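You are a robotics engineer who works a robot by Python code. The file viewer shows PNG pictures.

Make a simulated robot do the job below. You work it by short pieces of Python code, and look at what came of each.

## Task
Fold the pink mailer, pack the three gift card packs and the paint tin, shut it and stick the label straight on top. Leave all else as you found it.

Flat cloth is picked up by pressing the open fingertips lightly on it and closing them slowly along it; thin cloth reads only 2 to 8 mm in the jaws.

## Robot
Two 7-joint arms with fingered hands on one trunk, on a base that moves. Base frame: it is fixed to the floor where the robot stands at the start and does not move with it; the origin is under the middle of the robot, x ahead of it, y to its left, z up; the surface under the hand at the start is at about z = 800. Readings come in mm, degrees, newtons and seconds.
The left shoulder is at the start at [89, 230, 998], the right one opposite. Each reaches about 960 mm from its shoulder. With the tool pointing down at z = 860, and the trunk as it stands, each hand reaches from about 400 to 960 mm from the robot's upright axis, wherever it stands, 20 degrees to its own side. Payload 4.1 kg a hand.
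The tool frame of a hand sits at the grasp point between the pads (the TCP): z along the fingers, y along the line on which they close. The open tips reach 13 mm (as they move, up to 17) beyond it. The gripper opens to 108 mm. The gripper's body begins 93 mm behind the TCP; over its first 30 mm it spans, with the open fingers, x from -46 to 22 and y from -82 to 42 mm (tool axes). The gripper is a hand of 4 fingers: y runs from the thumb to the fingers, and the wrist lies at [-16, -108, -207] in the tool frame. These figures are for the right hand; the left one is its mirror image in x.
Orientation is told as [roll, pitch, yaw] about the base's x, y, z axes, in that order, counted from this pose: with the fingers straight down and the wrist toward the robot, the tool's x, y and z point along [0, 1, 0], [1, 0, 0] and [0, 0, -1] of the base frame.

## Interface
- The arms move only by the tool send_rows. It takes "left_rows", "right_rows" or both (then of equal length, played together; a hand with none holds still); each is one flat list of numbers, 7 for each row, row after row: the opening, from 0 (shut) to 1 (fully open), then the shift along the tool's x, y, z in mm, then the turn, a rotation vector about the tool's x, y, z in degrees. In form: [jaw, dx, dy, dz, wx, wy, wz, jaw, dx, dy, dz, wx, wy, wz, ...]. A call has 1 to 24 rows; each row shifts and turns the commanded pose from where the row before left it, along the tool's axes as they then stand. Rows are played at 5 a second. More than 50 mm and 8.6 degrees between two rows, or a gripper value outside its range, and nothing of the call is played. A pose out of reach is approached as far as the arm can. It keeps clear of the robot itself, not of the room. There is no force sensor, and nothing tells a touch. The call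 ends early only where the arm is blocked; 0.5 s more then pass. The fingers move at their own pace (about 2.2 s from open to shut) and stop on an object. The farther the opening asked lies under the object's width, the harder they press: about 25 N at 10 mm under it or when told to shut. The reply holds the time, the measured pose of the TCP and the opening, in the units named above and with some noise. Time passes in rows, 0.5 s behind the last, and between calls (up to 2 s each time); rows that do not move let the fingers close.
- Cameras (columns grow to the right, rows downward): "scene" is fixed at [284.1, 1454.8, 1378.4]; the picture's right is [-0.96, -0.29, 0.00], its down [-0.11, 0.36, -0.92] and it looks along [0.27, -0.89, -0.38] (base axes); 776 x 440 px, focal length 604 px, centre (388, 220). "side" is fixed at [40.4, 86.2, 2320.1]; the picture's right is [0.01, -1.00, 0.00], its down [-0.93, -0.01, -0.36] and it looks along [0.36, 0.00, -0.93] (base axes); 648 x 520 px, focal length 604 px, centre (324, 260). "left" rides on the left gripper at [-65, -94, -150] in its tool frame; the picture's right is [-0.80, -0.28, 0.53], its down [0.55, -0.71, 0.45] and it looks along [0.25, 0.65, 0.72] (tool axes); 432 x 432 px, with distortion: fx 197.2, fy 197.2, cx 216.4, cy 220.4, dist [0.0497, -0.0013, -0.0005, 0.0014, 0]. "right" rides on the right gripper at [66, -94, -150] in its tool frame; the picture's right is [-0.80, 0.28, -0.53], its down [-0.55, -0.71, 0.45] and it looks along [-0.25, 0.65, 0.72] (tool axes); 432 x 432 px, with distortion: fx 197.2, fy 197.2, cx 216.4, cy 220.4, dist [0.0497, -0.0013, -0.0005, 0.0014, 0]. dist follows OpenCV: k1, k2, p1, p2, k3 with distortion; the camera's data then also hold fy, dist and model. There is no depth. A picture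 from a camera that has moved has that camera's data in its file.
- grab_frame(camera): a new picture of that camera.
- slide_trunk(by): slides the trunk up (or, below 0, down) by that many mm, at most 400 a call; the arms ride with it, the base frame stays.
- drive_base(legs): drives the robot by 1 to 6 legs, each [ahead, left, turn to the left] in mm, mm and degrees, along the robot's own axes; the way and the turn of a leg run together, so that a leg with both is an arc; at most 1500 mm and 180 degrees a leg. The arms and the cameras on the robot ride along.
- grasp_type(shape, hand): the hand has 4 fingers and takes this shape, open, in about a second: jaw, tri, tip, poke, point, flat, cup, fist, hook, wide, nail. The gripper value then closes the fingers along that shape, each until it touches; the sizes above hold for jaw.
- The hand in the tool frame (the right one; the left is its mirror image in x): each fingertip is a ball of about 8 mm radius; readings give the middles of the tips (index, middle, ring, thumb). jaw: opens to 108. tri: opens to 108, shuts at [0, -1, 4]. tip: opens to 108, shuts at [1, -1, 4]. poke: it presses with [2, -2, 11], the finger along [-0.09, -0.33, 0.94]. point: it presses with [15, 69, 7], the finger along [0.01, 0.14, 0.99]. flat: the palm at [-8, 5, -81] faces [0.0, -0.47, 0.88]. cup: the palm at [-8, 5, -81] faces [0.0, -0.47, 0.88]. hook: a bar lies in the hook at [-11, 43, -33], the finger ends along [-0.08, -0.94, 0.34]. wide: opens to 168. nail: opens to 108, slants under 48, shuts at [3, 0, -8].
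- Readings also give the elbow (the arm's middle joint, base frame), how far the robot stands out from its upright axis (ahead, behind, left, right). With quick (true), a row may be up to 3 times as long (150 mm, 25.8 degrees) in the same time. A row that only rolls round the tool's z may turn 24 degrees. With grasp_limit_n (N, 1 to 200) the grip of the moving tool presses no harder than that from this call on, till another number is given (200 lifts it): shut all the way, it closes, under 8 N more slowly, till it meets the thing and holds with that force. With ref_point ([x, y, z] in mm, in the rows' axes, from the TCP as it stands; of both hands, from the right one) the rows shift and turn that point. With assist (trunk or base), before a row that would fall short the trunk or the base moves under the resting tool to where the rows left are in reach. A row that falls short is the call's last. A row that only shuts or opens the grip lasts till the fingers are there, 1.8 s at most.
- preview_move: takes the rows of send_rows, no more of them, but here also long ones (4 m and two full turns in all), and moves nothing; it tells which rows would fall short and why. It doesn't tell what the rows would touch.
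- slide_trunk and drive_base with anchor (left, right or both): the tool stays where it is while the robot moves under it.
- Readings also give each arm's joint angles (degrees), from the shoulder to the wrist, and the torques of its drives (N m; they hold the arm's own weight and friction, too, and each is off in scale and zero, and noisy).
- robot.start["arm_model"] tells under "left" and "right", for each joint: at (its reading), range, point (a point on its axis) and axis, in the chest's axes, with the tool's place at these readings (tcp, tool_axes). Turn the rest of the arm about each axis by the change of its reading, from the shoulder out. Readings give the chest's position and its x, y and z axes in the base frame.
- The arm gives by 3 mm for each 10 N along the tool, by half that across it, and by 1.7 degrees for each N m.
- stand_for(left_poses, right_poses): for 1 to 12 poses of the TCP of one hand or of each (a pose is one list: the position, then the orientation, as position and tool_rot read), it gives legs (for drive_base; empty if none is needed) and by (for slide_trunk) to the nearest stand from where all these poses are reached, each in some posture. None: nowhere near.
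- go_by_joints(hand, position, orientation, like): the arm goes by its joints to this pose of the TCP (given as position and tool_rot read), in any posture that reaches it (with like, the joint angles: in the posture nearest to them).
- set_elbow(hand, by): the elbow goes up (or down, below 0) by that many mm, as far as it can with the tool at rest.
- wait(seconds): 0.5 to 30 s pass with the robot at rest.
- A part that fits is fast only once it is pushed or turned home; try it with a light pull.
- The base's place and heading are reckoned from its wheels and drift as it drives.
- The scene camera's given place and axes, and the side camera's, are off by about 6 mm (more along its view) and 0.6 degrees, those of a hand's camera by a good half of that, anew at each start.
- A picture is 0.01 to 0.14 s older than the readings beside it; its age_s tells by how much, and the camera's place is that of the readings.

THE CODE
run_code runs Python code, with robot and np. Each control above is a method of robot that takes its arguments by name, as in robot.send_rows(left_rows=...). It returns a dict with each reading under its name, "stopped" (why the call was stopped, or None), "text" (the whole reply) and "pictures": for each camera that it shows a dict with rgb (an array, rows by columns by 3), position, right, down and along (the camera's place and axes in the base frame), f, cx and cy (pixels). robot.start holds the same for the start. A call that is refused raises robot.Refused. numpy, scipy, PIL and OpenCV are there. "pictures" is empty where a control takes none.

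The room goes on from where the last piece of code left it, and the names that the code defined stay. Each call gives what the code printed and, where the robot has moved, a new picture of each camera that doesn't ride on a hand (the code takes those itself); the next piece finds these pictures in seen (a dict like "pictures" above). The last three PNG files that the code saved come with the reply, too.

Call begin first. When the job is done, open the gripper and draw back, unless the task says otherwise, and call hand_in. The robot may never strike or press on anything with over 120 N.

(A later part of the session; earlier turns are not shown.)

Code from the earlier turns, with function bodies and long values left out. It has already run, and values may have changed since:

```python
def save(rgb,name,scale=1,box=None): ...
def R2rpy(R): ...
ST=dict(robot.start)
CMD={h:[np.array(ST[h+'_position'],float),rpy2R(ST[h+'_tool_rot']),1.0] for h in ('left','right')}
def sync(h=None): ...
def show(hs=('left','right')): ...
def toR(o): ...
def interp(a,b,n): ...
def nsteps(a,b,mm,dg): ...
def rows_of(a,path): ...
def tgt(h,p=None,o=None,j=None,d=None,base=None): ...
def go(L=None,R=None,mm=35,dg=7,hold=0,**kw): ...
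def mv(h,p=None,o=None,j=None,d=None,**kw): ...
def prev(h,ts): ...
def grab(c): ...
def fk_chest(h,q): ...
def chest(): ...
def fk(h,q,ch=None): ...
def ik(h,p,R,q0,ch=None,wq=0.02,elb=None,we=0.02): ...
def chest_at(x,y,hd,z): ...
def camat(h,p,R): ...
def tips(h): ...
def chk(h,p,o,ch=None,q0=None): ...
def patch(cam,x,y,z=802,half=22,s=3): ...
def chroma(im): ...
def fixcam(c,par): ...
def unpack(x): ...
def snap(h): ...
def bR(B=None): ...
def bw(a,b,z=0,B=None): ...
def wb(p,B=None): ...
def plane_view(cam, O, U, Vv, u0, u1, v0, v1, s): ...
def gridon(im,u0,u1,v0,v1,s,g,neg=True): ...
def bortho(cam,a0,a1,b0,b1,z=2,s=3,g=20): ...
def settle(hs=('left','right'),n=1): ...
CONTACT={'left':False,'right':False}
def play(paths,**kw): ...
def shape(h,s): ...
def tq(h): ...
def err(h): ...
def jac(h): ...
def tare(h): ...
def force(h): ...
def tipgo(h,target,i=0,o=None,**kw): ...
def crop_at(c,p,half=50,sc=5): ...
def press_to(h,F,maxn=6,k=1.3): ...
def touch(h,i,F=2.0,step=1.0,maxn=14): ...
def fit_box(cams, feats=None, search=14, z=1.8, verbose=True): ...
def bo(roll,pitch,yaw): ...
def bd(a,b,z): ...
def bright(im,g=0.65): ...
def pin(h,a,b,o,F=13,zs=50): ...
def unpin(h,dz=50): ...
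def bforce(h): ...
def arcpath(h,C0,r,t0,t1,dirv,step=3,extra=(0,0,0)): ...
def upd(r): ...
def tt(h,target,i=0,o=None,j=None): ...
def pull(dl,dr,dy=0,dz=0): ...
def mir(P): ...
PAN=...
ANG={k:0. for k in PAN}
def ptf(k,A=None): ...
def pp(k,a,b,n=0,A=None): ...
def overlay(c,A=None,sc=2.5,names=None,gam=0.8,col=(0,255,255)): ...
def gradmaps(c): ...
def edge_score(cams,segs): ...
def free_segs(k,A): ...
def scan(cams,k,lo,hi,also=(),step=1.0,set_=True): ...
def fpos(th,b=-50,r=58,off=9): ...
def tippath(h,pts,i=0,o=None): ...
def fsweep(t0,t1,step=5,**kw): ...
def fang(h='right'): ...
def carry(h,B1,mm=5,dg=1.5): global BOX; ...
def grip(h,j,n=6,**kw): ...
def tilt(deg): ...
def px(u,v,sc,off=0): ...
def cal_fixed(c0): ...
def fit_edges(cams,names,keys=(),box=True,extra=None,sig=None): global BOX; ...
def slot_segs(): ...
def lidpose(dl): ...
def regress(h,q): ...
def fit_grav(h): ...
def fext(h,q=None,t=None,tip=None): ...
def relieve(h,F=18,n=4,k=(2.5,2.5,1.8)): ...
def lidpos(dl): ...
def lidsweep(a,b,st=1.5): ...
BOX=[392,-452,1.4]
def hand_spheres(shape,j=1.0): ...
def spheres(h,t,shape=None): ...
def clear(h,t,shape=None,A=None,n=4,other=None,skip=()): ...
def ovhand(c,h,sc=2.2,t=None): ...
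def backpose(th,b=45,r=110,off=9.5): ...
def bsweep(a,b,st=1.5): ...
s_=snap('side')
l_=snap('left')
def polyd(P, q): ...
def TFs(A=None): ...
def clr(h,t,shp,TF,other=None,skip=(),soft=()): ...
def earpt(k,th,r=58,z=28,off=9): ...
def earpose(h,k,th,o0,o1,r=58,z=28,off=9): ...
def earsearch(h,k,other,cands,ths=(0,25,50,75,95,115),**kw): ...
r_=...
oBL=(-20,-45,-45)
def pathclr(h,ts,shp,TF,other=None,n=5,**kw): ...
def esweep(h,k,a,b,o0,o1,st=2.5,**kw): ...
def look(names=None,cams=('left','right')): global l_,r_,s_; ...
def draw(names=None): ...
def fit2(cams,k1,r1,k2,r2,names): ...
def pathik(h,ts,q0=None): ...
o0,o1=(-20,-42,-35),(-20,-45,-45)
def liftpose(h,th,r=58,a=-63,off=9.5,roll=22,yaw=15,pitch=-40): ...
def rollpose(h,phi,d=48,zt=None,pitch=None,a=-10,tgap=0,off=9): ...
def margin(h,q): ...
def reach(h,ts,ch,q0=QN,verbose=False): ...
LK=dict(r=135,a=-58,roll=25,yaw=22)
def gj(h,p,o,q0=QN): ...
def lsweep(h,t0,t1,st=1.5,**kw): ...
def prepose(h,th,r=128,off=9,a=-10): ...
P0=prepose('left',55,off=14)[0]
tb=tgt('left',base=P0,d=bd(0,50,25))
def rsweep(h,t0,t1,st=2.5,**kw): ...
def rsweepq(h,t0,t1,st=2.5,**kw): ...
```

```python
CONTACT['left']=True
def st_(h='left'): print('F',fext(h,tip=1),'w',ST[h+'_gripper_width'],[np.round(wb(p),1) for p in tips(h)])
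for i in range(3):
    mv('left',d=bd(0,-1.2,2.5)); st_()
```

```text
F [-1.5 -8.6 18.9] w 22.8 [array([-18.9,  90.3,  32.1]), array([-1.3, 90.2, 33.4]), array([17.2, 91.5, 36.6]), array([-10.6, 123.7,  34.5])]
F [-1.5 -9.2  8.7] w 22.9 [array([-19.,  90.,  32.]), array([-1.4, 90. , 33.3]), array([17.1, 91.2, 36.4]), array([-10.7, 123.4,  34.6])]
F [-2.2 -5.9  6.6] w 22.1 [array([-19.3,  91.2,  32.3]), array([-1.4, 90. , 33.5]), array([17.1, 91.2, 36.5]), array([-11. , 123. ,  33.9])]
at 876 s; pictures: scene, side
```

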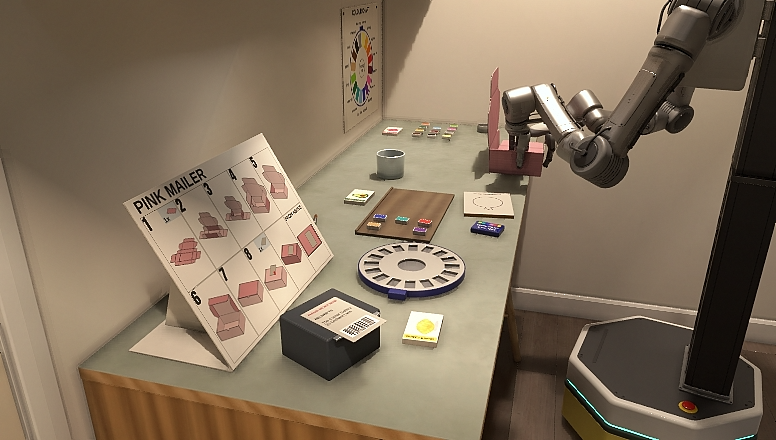

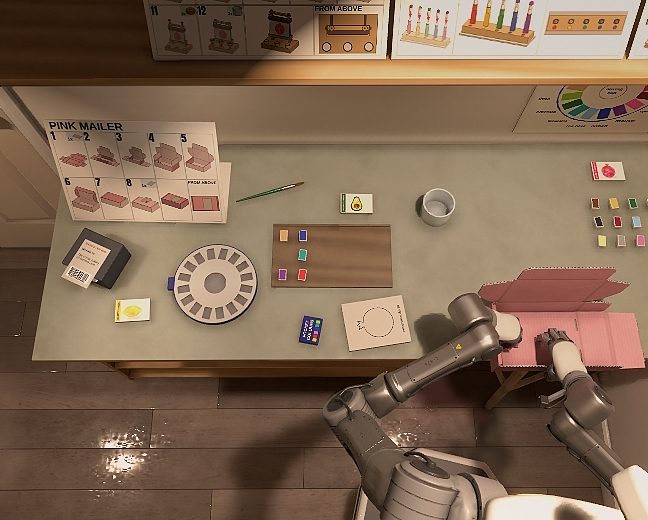

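```python
mv('left',d=bd(0,0,1.5)); st_()
mv('left',j=0,hold=3); st_()
mv('left',j=0,hold=3); st_()
look(names=[])
save(r_['rgb'],'c.png',5,(0,50,260,250))
```

```text
F [ 1.9 -8.7  1. ] w 21.7 [array([-19.8,  90.9,  32.4]), array([-1.5, 90.4, 33.8]), array([16.9, 91.6, 36.8]), array([-11.2, 123.4,  34.2])]
F [ 2.2 -7.7  1.3] w 21.6 [array([-19.1,  91.8,  33.4]), array([-0.5, 90.3, 34. ]), array([18. , 91.5, 37. ]), array([-10.2, 123.3,  34.5])]
F [ 1.9 -6.2  1.3] w 20.8 [array([-18.1,  94.3,  33.4]), array([-1.4, 93.3, 34.1]), array([18.1, 93.8, 37.2]), array([-11.5, 123.6,  36.3])]
at 880 s; pictures: scene, side, a.png, b.png, c.png
```

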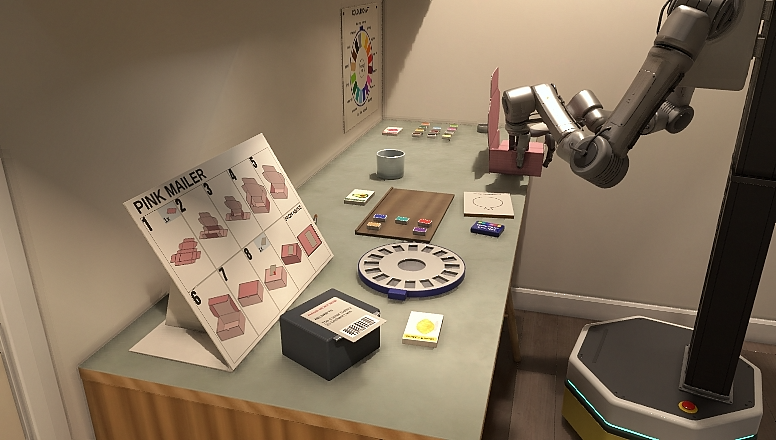

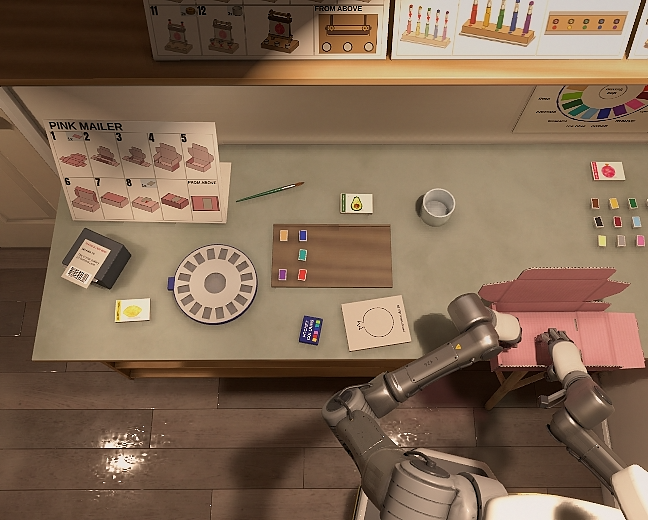

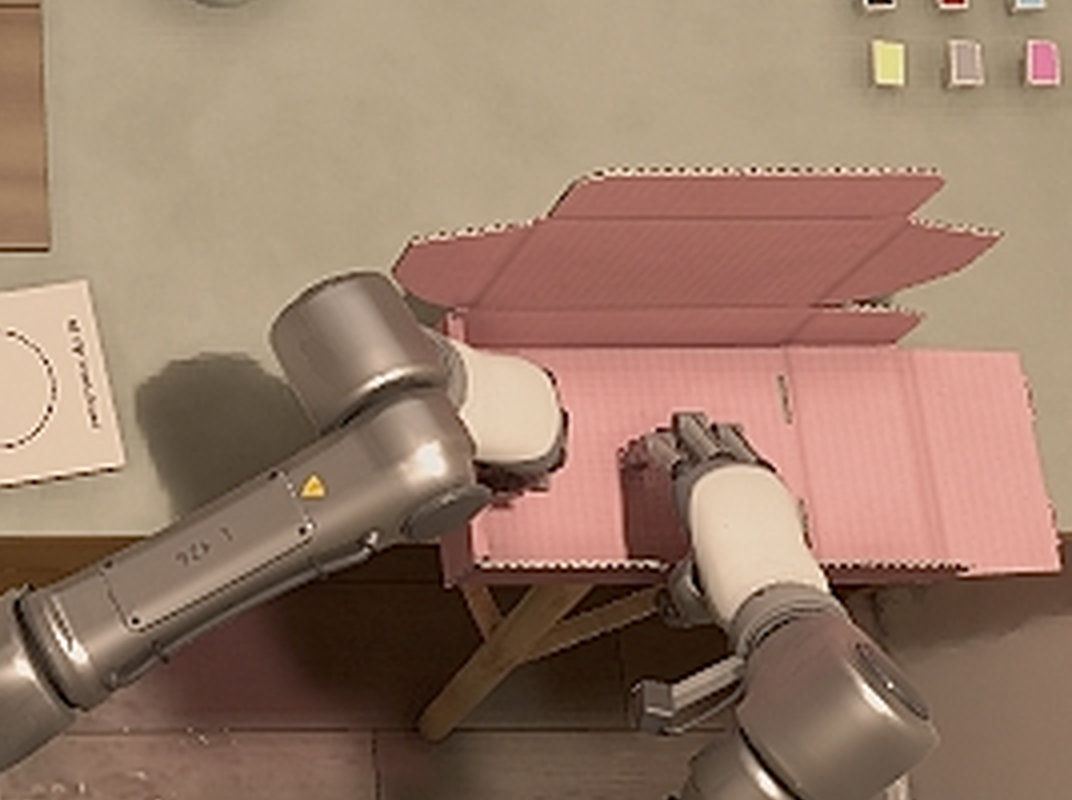

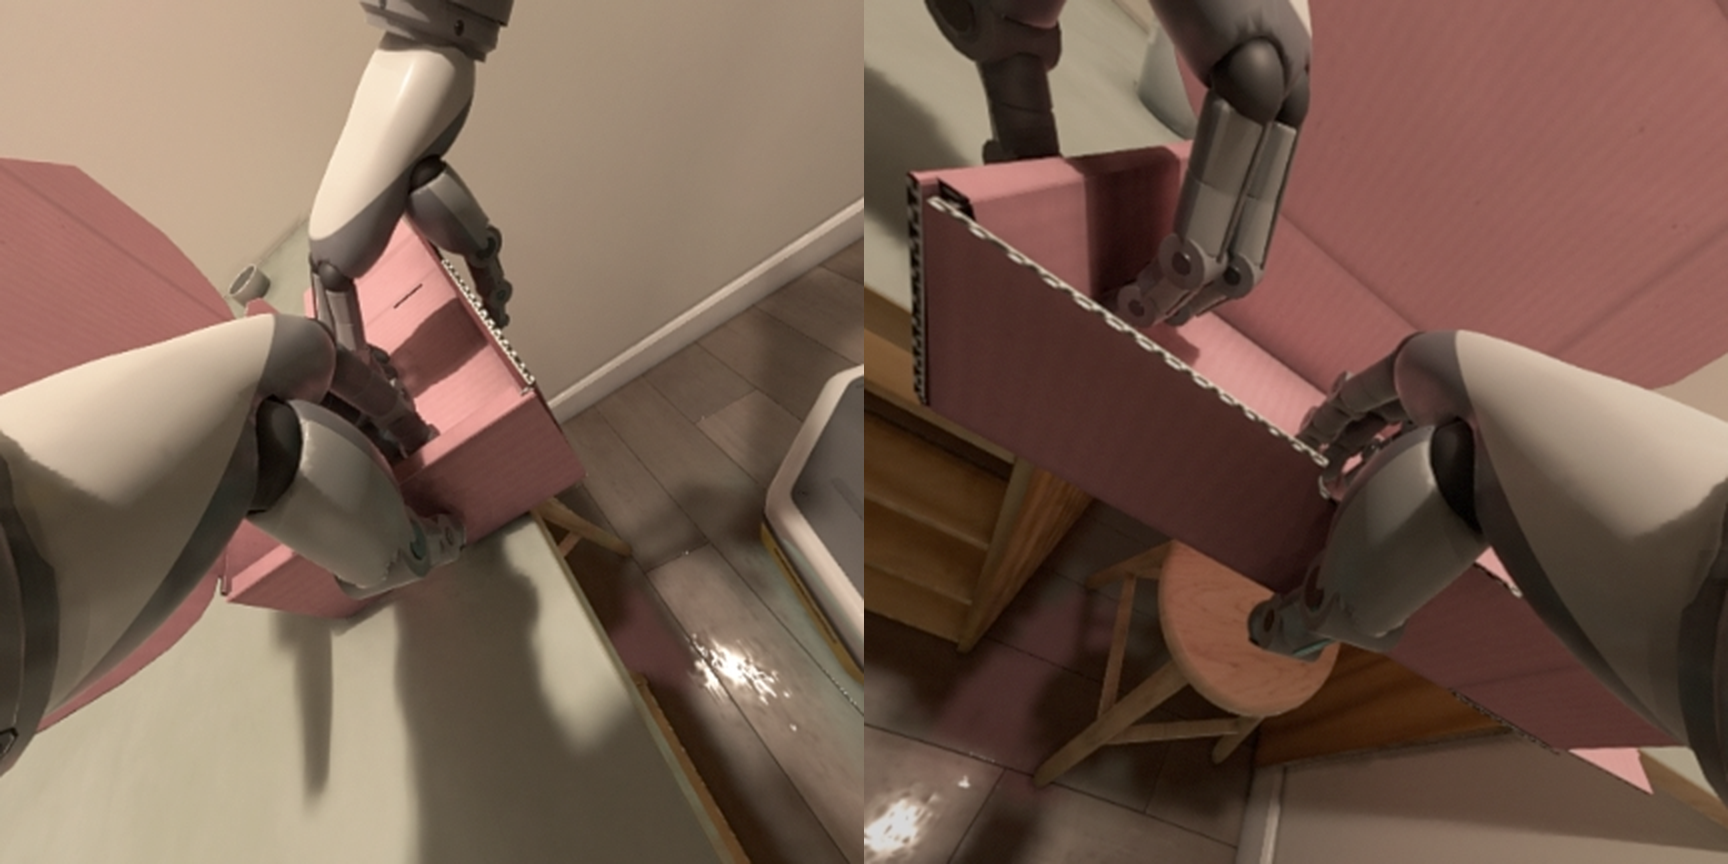

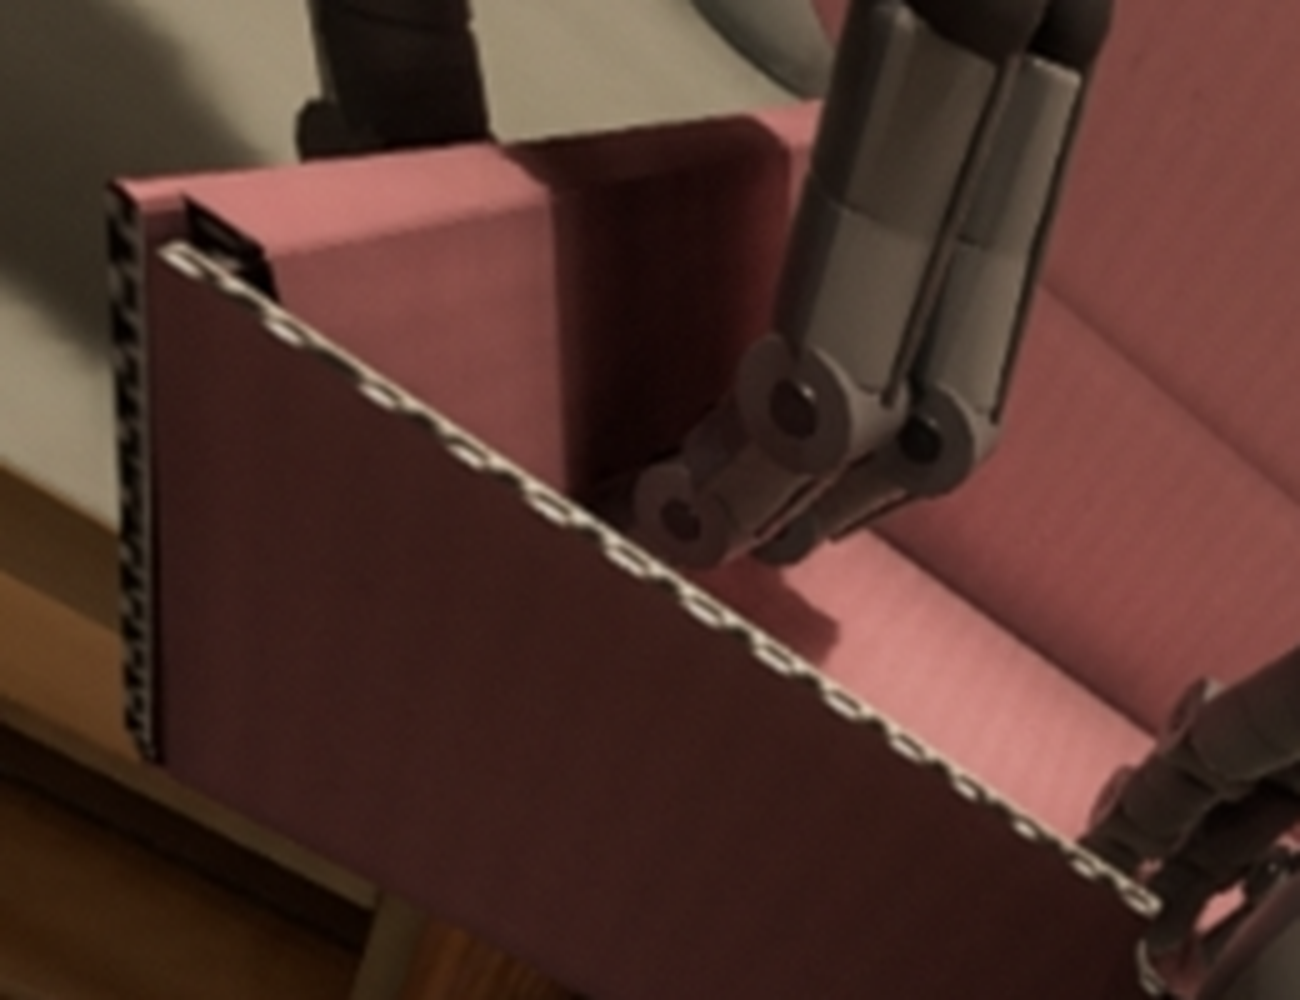

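```python
for i in range(4):
    mv('left',j=0,hold=4); st_()
print(ST['left_fingertips'])
```

```text
F [ 2.2 -5.8  0.9] w 20.5 [array([-18.1,  94.6,  33.3]), array([ 0.3, 93.2, 33.8]), array([18.1, 94.1, 37.1]), array([-11.5, 123.9,  36.2])]
F [ 2.2 -5.   1.2] w 20.2 [array([-18.1,  94.8,  33.2]), array([-0.1, 94.9, 34.1]), array([18.1, 94.3, 37. ]), array([-11.5, 124.1,  36.1])]
F [ 2.3 -4.9  0.8] w 20.2 [array([-19.2,  96.5,  31. ]), array([-0.6, 94.8, 32.9]), array([18.2, 94.9, 36.3]), array([-12. , 124. ,  34.9])]
F [ 1.6 -3.4  0.9] w 17.1 [array([-18.7,  98.4,  32.9]), array([-1.3, 98.3, 33.4]), array([17.9, 97.5, 36. ]), array([-11.1, 124.4,  34.7])]
[[-8.5, 15.2, 3.7], [8.9, 15.2, 3.2], [28.2, 15.9, 0.6], [-1.0, -10.9, 1.7]]
at 886 s; pictures: scene, side
```

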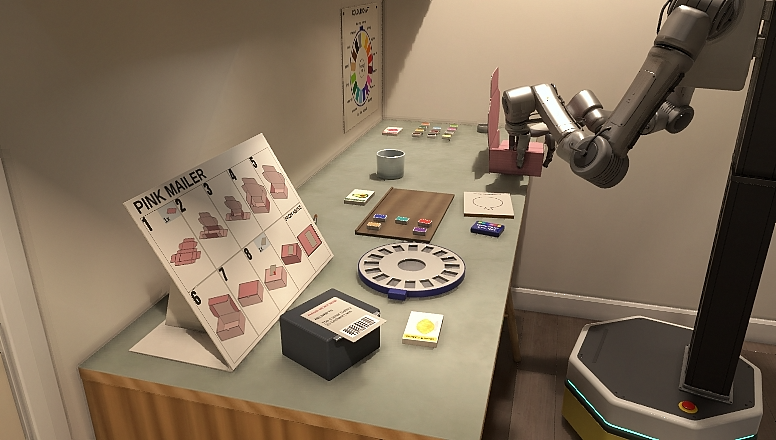

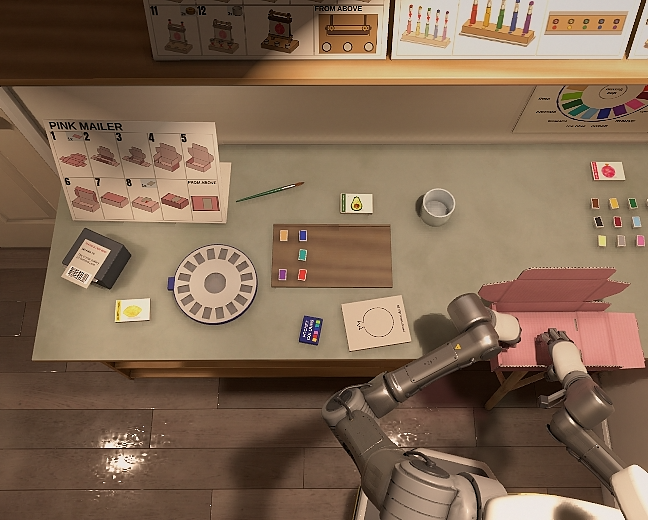

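```python
for i in range(5):
    mv('left',j=0,hold=5); st_()
print(ST['left_fingertips'])
look(names=[])
save(r_['rgb'],'c.png',5,(0,50,260,250))
```

```text
F [2.3 1.5 1.1] w 14.5 [array([-18.5, 100.7,  33. ]), array([-0.5, 99.9, 33.3]), array([ 17.1, 100.9,  36.9]), array([-11.2, 123.4,  35.6])]
F [ 2.3  4.2 -0.1] w 11.5 [array([-19.3, 103.9,  32.7]), array([ -0.6, 103.3,  32.5]), array([ 17.9, 102.4,  36.7]), array([-11.7, 123. ,  34.3])]
F [2.1 4.3 1.3] w 9.8 [array([-18.7, 104.3,  31.6]), array([ -0.8, 103.5,  32.9]), array([ 17.5, 103.7,  36.9]), array([-11.5, 122.7,  34.5])]
F [2.1 4.4 2. ] w 9.8 [array([-18.7, 104.3,  31.6]), array([ -0.8, 103.5,  32.9]), array([ 17.5, 103.7,  36.9]), array([-11.5, 122.7,  34.5])]
F [2.  4.1 1.7] w 10.2 [array([-18.8, 103.8,  33.3]), array([  0. , 103.2,  33. ]), array([ 17.5, 103.7,  36.8]), array([-11.5, 122.7,  34.4])]
[[-9.0, 11.5, 2.6], [9.8, 12.0, 2.9], [27.3, 11.4, -0.9], [-1.8, -7.5, 1.5]]
at 895 s; pictures: scene, side, a.png, b.png, c.png
```

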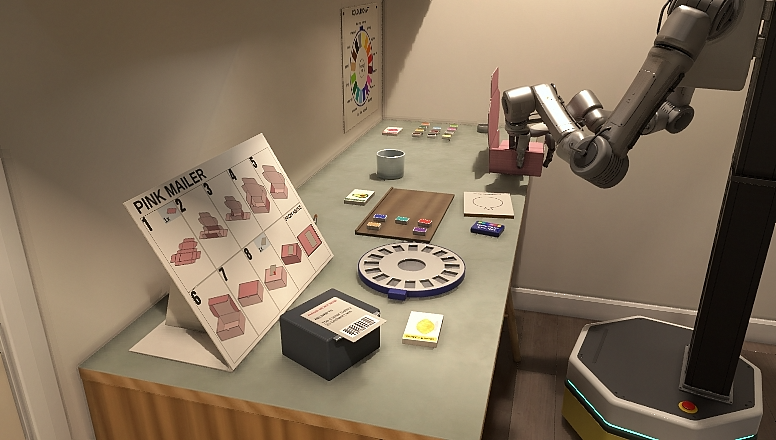

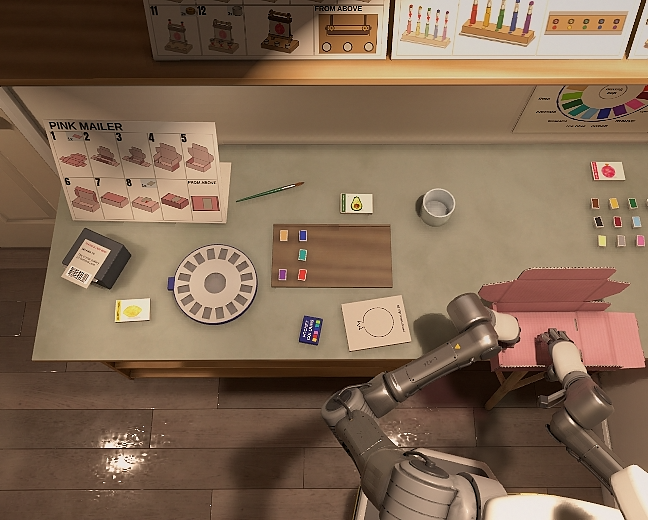

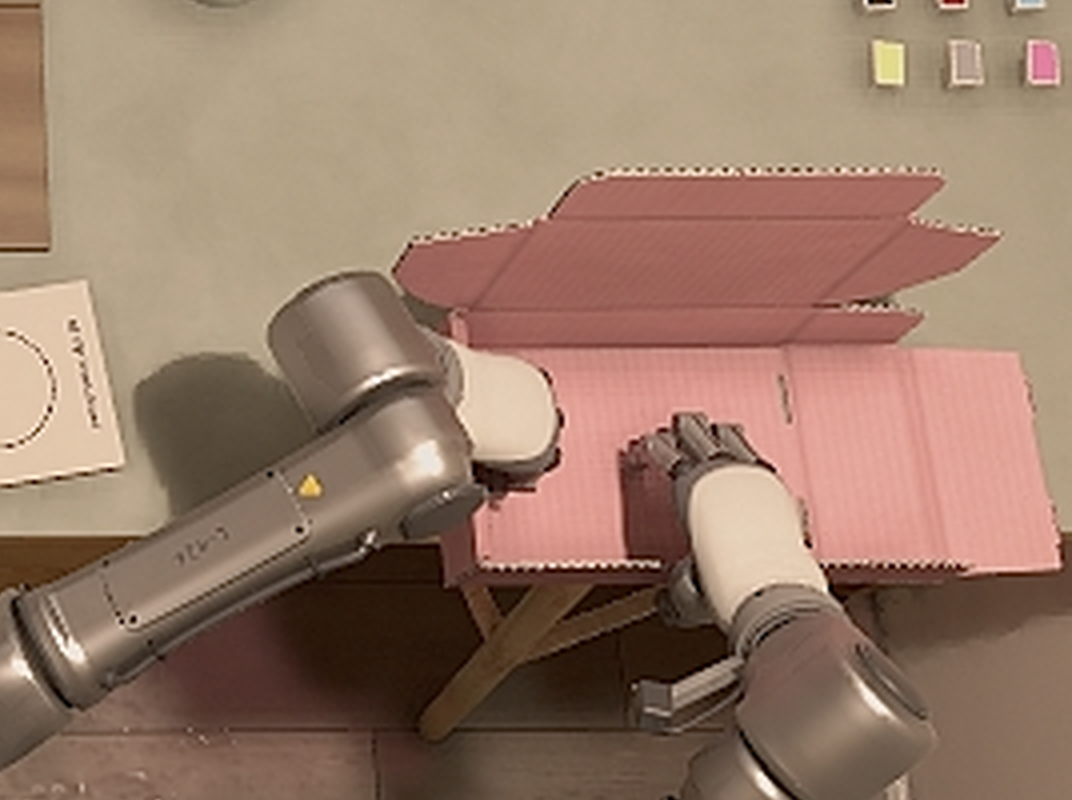

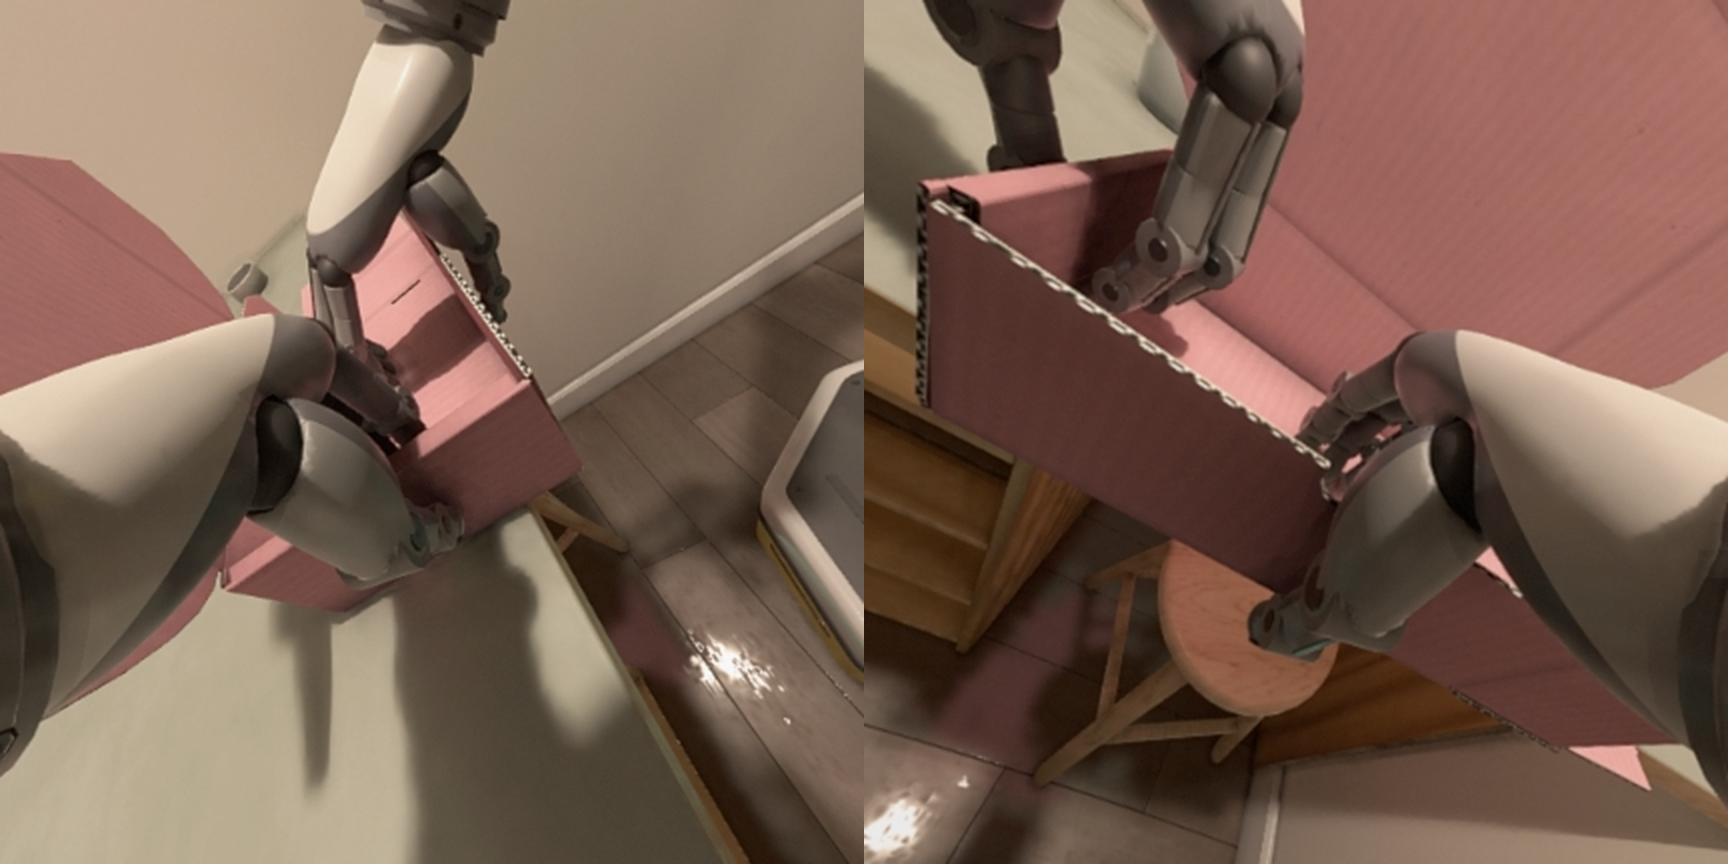

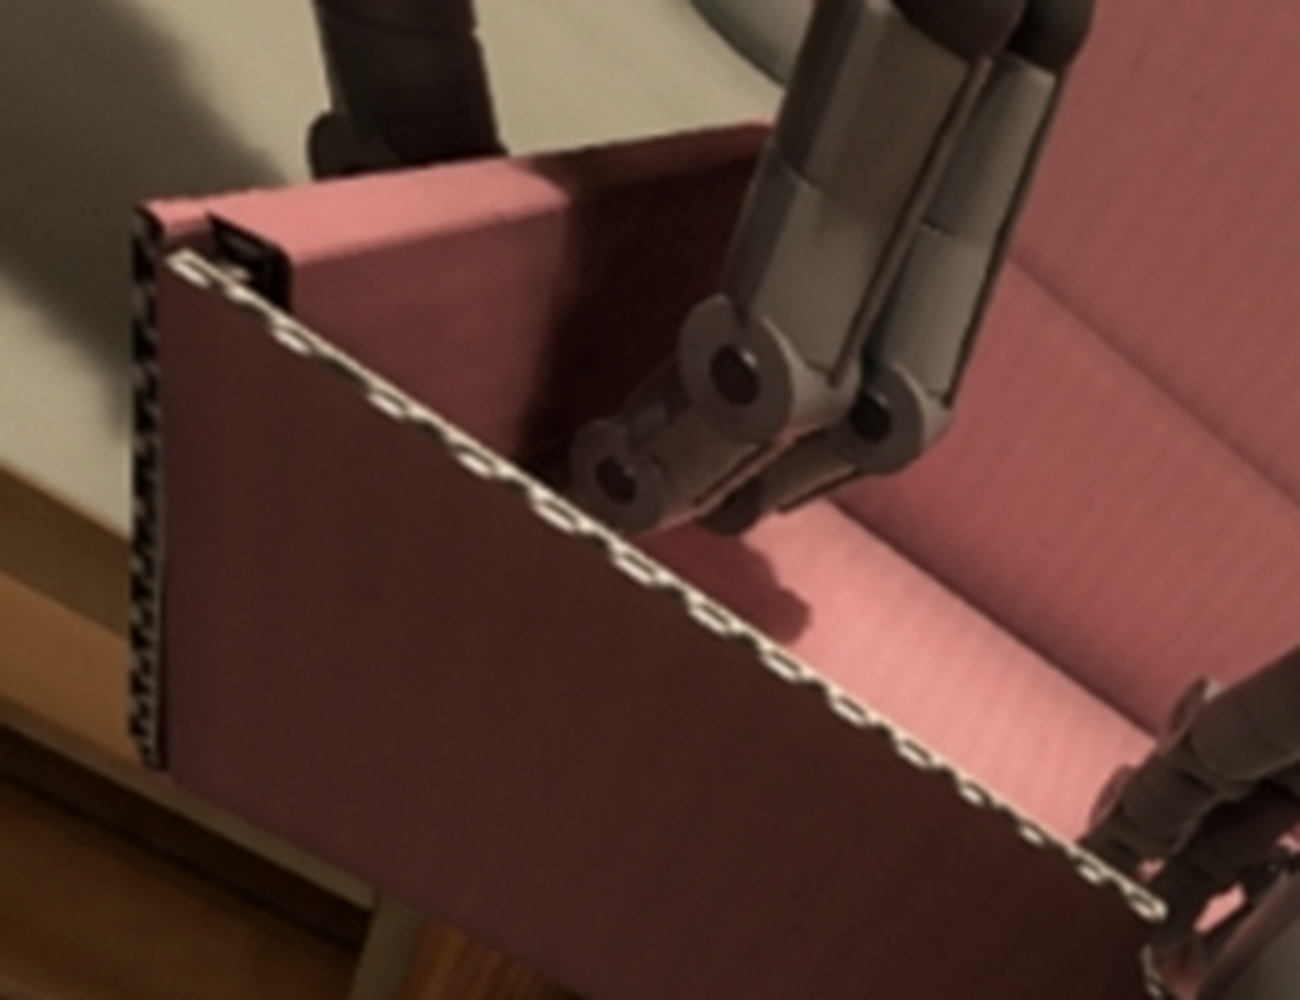

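```python
mv('left',d=bd(0,1,-2)); st_(); mv('left',d=bd(0,0,-2.5)); st_()
upd(robot.wait(seconds=15)); st_()
mv('left',d=bd(0,0,3)); st_()
mv('left',j=0.2,d=bd(0,-2,0),hold=3); mv('left',j=0.45,d=bd(0,-8,0),hold=3); st_()
CONTACT['left']=False
mv('left',d=bd(0,0,75),mm=12)
look(); save(r_['rgb'],'c.png',5,(0,50,260,250))
```

```text
F [0.3 2.1 5.7] w 9.6 [array([-18.5, 104.2,  31.4]), array([  0.2, 103.4,  32.8]), array([ 17.7, 104. ,  36.6]), array([-11.4, 122.9,  34.2])]
F [ 0.9  5.2 13.6] w 10.5 [array([-20.3, 103.4,  29.5]), array([ -1. , 102.8,  30.4]), array([ 16.4, 103.4,  34.2]), array([-12.6, 122.4,  31.8])]
F [ 0.5  4.1 11.2] w 12.5 [array([-18.3, 102.9,  32. ]), array([ -1.1, 101.6,  33.2]), array([ 16.3, 102. ,  36.7]), array([-10.7, 122.7,  34.1])]
F [1.1 5.4 6.4] w 11.8 [array([-18.9, 103.4,  30.8]), array([ -0.4, 101.8,  32.1]), array([ 16.9, 100.6,  36.1]), array([-10.6, 122.6,  34.5])]
F [-0.1 -0.   0.2] w 48.9 [array([-19.7,  71.6,  28.7]), array([-1.6, 71.5, 28.1]), array([17. , 72.2, 33.1]), array([ -8.9, 135.9,  30.5])]
at 916 s; pictures: scene, side, a.png, b.png, c.png
```

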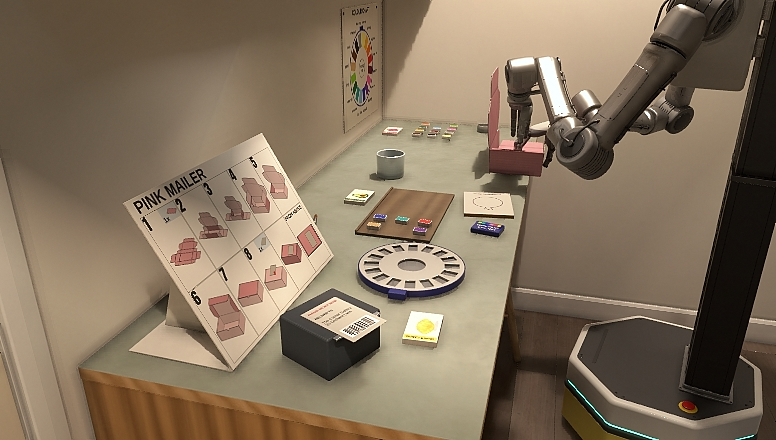

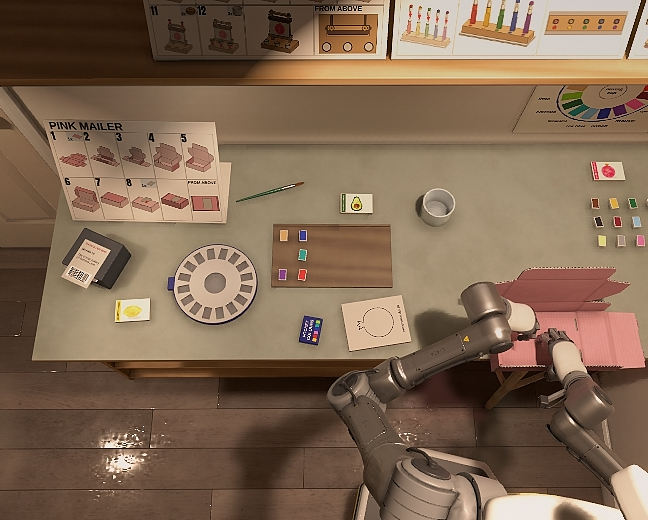

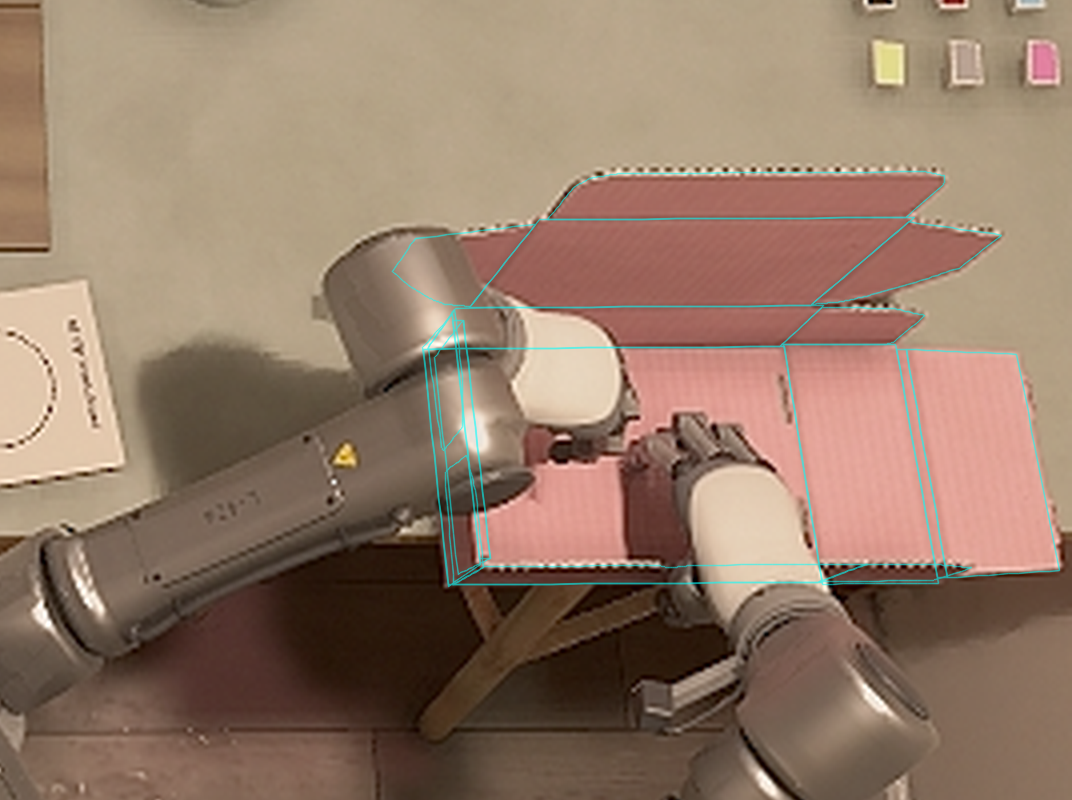

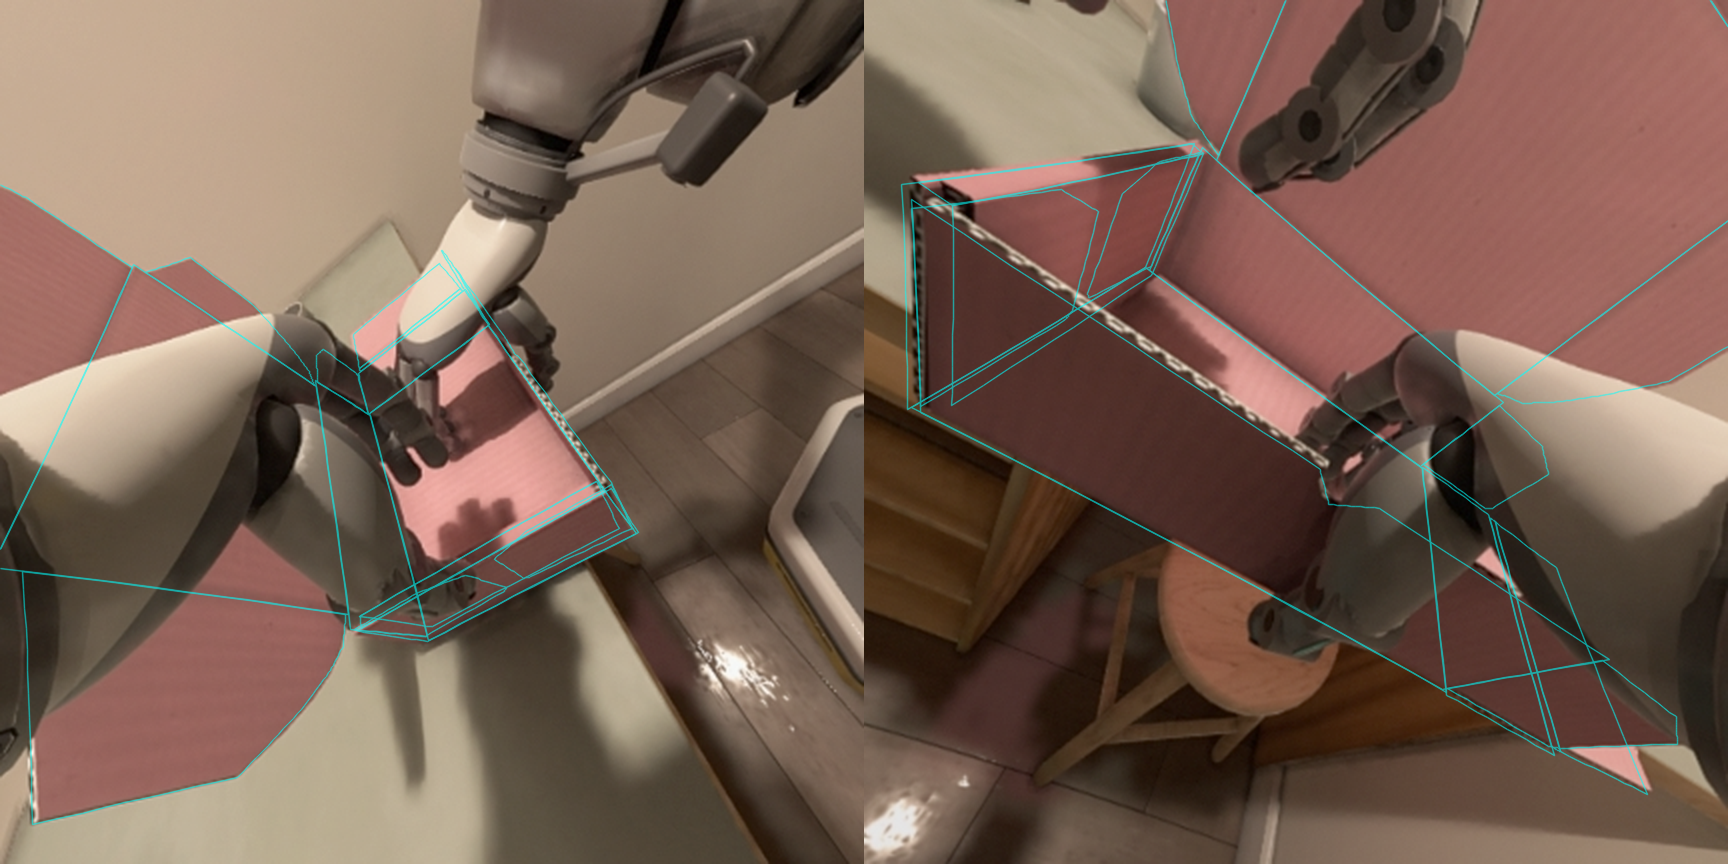

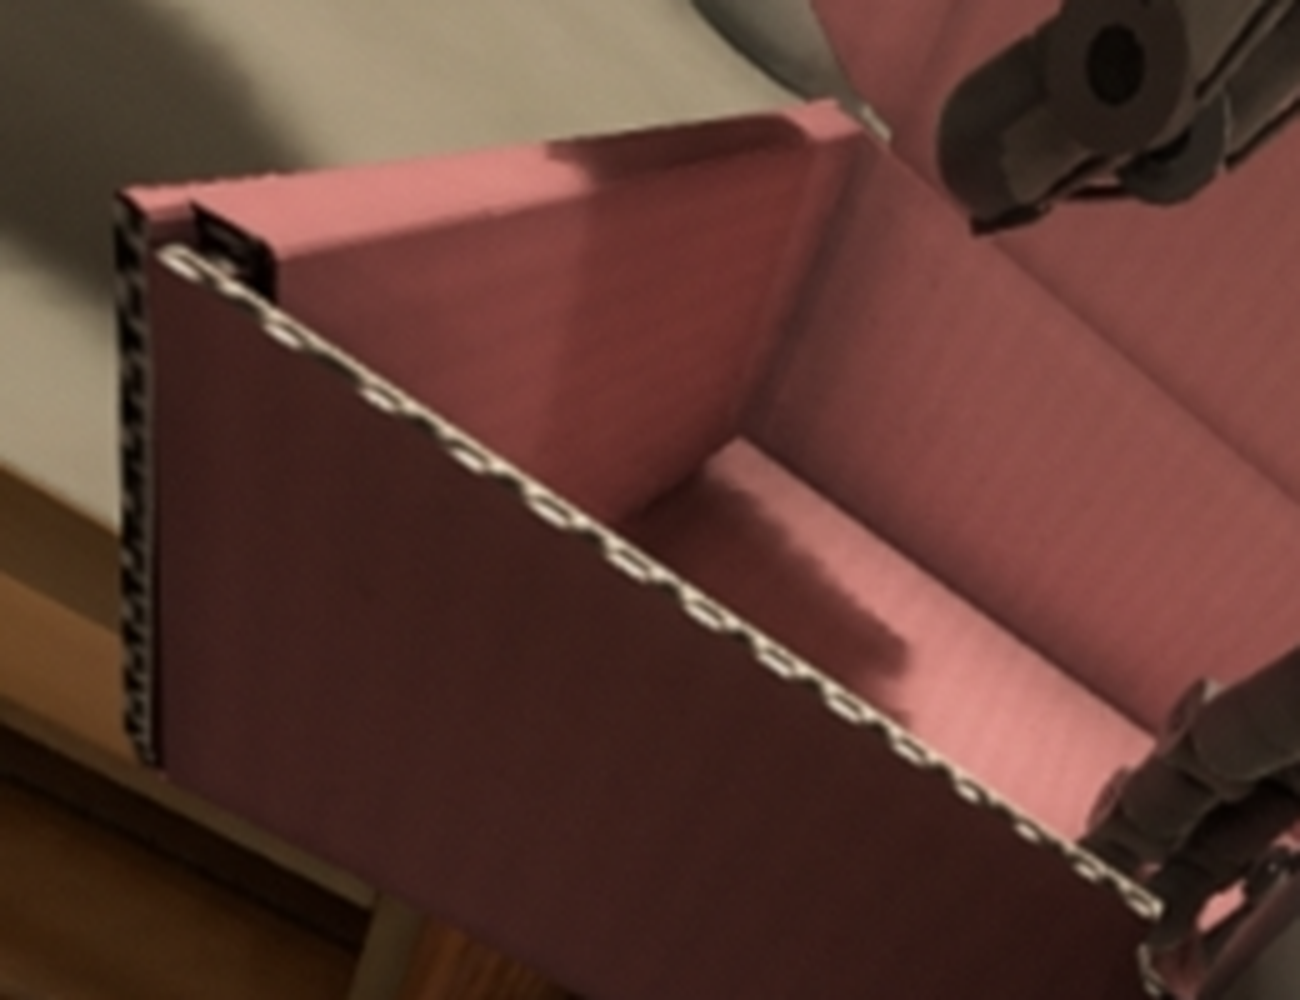

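```python
ANG['eFL']=90;ANG['eBL']=90
B_old=list(BOX); BOX=[BOX[0]-3.5,-300.,1.5]
ch=chest()
mir=lambda o:(-o[0],o[1],-o[2])
oBR=mir(oBL); oF0,oF1=mir(o0),mir(o1)
print('BR',reach('right',[earpose('right','eBR',t,oBR,oBR)[0] for t in (0,60,115)],ch,verbose=True))
print('FR',reach('right',[earpose('right','eFR',t,oF0,oF1)[0] for t in (0,60,115)],ch,verbose=True))
print('lift',reach('right',[liftpose('right',t,**LK)[0] for t in (0,45,97)],ch,verbose=True))
print('roll',reach('right',[prepose('right',55)[0]]+[rollpose('right',t)[0] for t in (0,90,180)],ch,verbose=True))
for b in (-40,20): print('pin',reach('left',[tgt('left',bw(-44,b,8),bo(0,-8,0))],ch,verbose=True))
print('carry',reach('left',[rollpose('left',180)[0]],ch,verbose=True))
BOX=B_old; print(wb(CMD['right'][0]),R2rpy(CMD['right'][1]),CMD['right'][2])
```

```text
BR (24, [([23, 7, 5, 71, 89, -75, -71], [94, -606, 964]), ([13, 5, 2, 86, 87, -75, -65], [33, -589, 937]), ([10, 1, -1, 91, 82, -72, -63], [15, -557, 929])])
FR (33, [([-9, 15, -6, 111, 88, -60, -57], [-128, -621, 930]), ([1, 13, -7, 101, 90, -62, -60], [-59, -624, 928]), ([4, 10, -11, 98, 89, -63, -61], [-34, -605, 926])])
lift (18, [([-6, 31, -35, 105, 16, -5, 5], [-136, -705, 962]), ([-6, 27, -34, 123, 2, -30, 5], [-130, -682, 951]), ([-3, 11, -47, 126, -19, -52, 0], [-88, -583, 920])])
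roll (3, [([27, 11, 13, 63, 101, -112, -87], [113, -639, 983]), ([22, 6, 6, 87, 91, -105, -73], [88, -600, 960]), ([20, 2, -5, 94, 76, -100, -69], [81, -571, 952]), ([22, 4, -22, 98, 50, -100, -61], [90, -576, 957])])
pin (27, [([-1, 4, -50, 106, -38, -82, 63], [36, -67, 916])])
pin (31, [([-7, 8, -45, 112, -37, -78, 57], [3, -33, 917])])
carry (23, [([14, 50, -38, 121, 64, -61, -29], [183, 184, 1054])])
[-44.  -17.9  -0. ] [-0.  -8.   1.3] 0.66
at 916 s; pictures: none, as the robot has not moved
```

```python
BOX=[B_old[0]-3.5,-300.,1.5]
for x,y,hd in [(-95,-285,0),(-95,-330,0),(-95,-380,0),(-95,-380,6),(-95,-330,-12),(-95,-380,-6),(-60,-380,0)]:
    ch=chest_at(x,y,hd,1300)
    rr=reach('right',[prepose('right',55)[0]]+[rollpose('right',t)[0] for t in (0,90,180)],ch,verbose=True)
    print(x,y,hd,'BR',reach('right',[earpose('right','eBR',t,oBR,oBR)[0] for t in (0,60,115)],ch),'FR',reach('right',[earpose('right','eFR',t,oF0,oF1)[0] for t in (0,60,115)],ch),
     'lift',reach('right',[liftpose('right',t,**LK)[0] for t in (0,45,97)],ch),'roll',rr[0],rr[1][0],'pin',[reach('left',[tgt('left',bw(-44,b,8),bo(0,-8,0))],ch) for b in (-40,20)])
BOX=B_old
```

```text
-95 -285 0 BR 29 FR 35 lift 11 roll 4 ([15, 17, 22, 75, 107, -111, -83], [108, -638, 959]) pin [22, 27]
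-95 -330 0 BR 27 FR 32 lift 15 roll 8 ([13, 14, 18, 80, 106, -107, -82], [98, -664, 949]) pin [26, 30]
-95 -380 0 BR 25 FR 30 lift 16 roll 13 ([12, 11, 13, 84, 104, -102, -81], [90, -693, 942]) pin [29, 29]
-95 -380 6 BR 26 FR 29 lift 14 roll 14 ([7, 13, 19, 88, 106, -101, -80], [89, -693, 937]) pin [27, 32]
-95 -330 -12 BR 22 FR 31 lift 20 roll 7 ([24, 8, 9, 69, 101, -108, -85], [103, -661, 969]) pin [30, 27]
-95 -380 -6 BR 23 FR 32 lift 18 roll 13 ([17, 8, 9, 79, 102, -102, -82], [92, -691, 949]) pin [31, 26]
-60 -380 0 BR 26 FR 27 lift 13 roll 14 ([7, 11, 12, 91, 106, -101, -79], [89, -695, 933]) pin [30, 26]
at 916 s; pictures: none, as the robot has not moved
```

```python
mv('right',d=[0,0,10],mm=3); mv('right',d=bd(-3,0,10),mm=4); CONTACT['right']=False
mv('right',d=bd(0,0,95),mm=20); mv('right',d=bd(-20,-60,30))
tp=tgt('left',bw(-10,113.5,42),bo(0,0,-90),0.4)
go(L=tgt('left',base=tp,d=[0,0,60])); go(L=tp,mm=12); go(L=tp)
grip('left',0,grasp_limit_n=20); st_(); show()
```

```text
F [-0.2 -0.1 -0.3] w 4.8 [array([-18.3, 105.6,  39.5]), array([ -0.2, 104.5,  39.4]), array([ 18.3, 105.6,  43.7]), array([-10.5, 124. ,  40.3])]
left [397.5, -338.6, 843.6] [-0.3, 0.2, -88.5] w 4.8 err [0.3 0.4 1.6] elb [196.7, 26.0, 969.4] q [18.4, 23.4, -36.9, 115.3, 47.1, -78.3, -23.2]
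right [343.3, -532.5, 945.5] [-0.1, -7.9, 1.5] w 72.3 err [-2.2 -0.6  0.5] elb [-29.7, -737.1, 974.6] q [10.1, 33.0, -42.2, 138.5, 1.5, -86.1, 43.9]
t 927.7 stopped None base [-95.6, -284.6, -12.1] chest [-93.1, -285.7, 1299.7] out [554.0, 289.0, 443.0, 509.0]
at 928 s; pictures: scene, side
```

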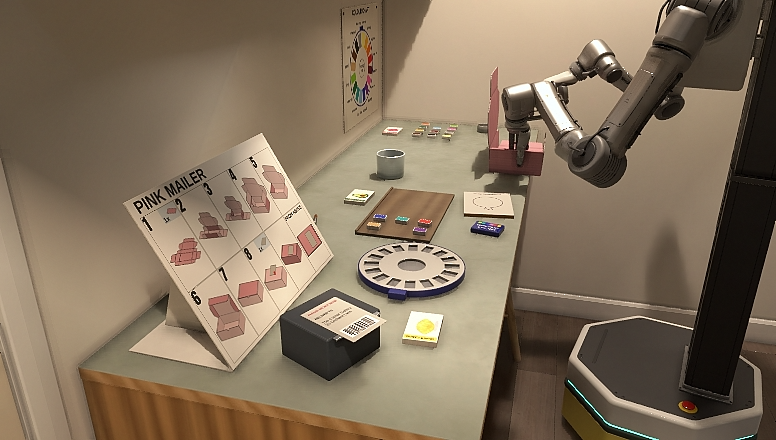

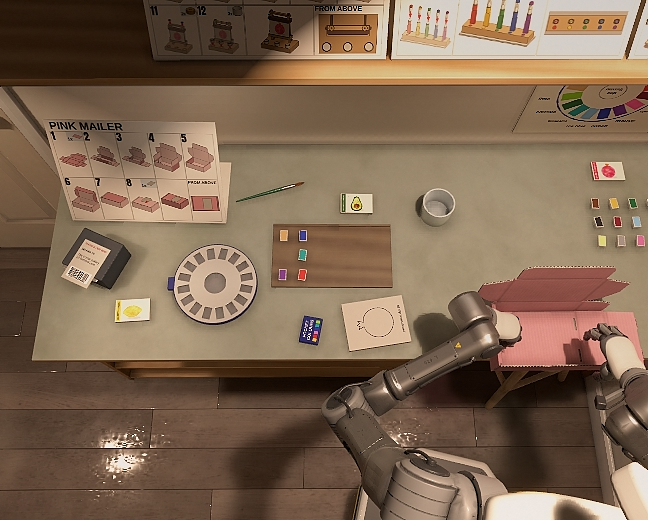

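```python
mv('left',d=[0,0,1.5])
carry('left',[406.0,-288.,1.5],mm=6); st_()
look()
ALL=[k for k in PAN]
fit_edges([s_,r_],['oR','sR','iR','F','eFR','B','eBR','lid','dR','tuck'],keys=('B',),box=True,extra=True,sig=3); draw()
```

```text
F [ 0.  -0.9 -2. ] w 5.0 [array([-17.9, 106.9,  37.7]), array([ -0. , 104.7,  37.9]), array([ 18.2, 105.9,  42.1]), array([-10.2, 126.8,  38.9])]
edgefit [ 406.7 -284.     2.3] {'B': 85.7} 5.22
at 936 s; pictures: scene, side, a.png, b.png
```

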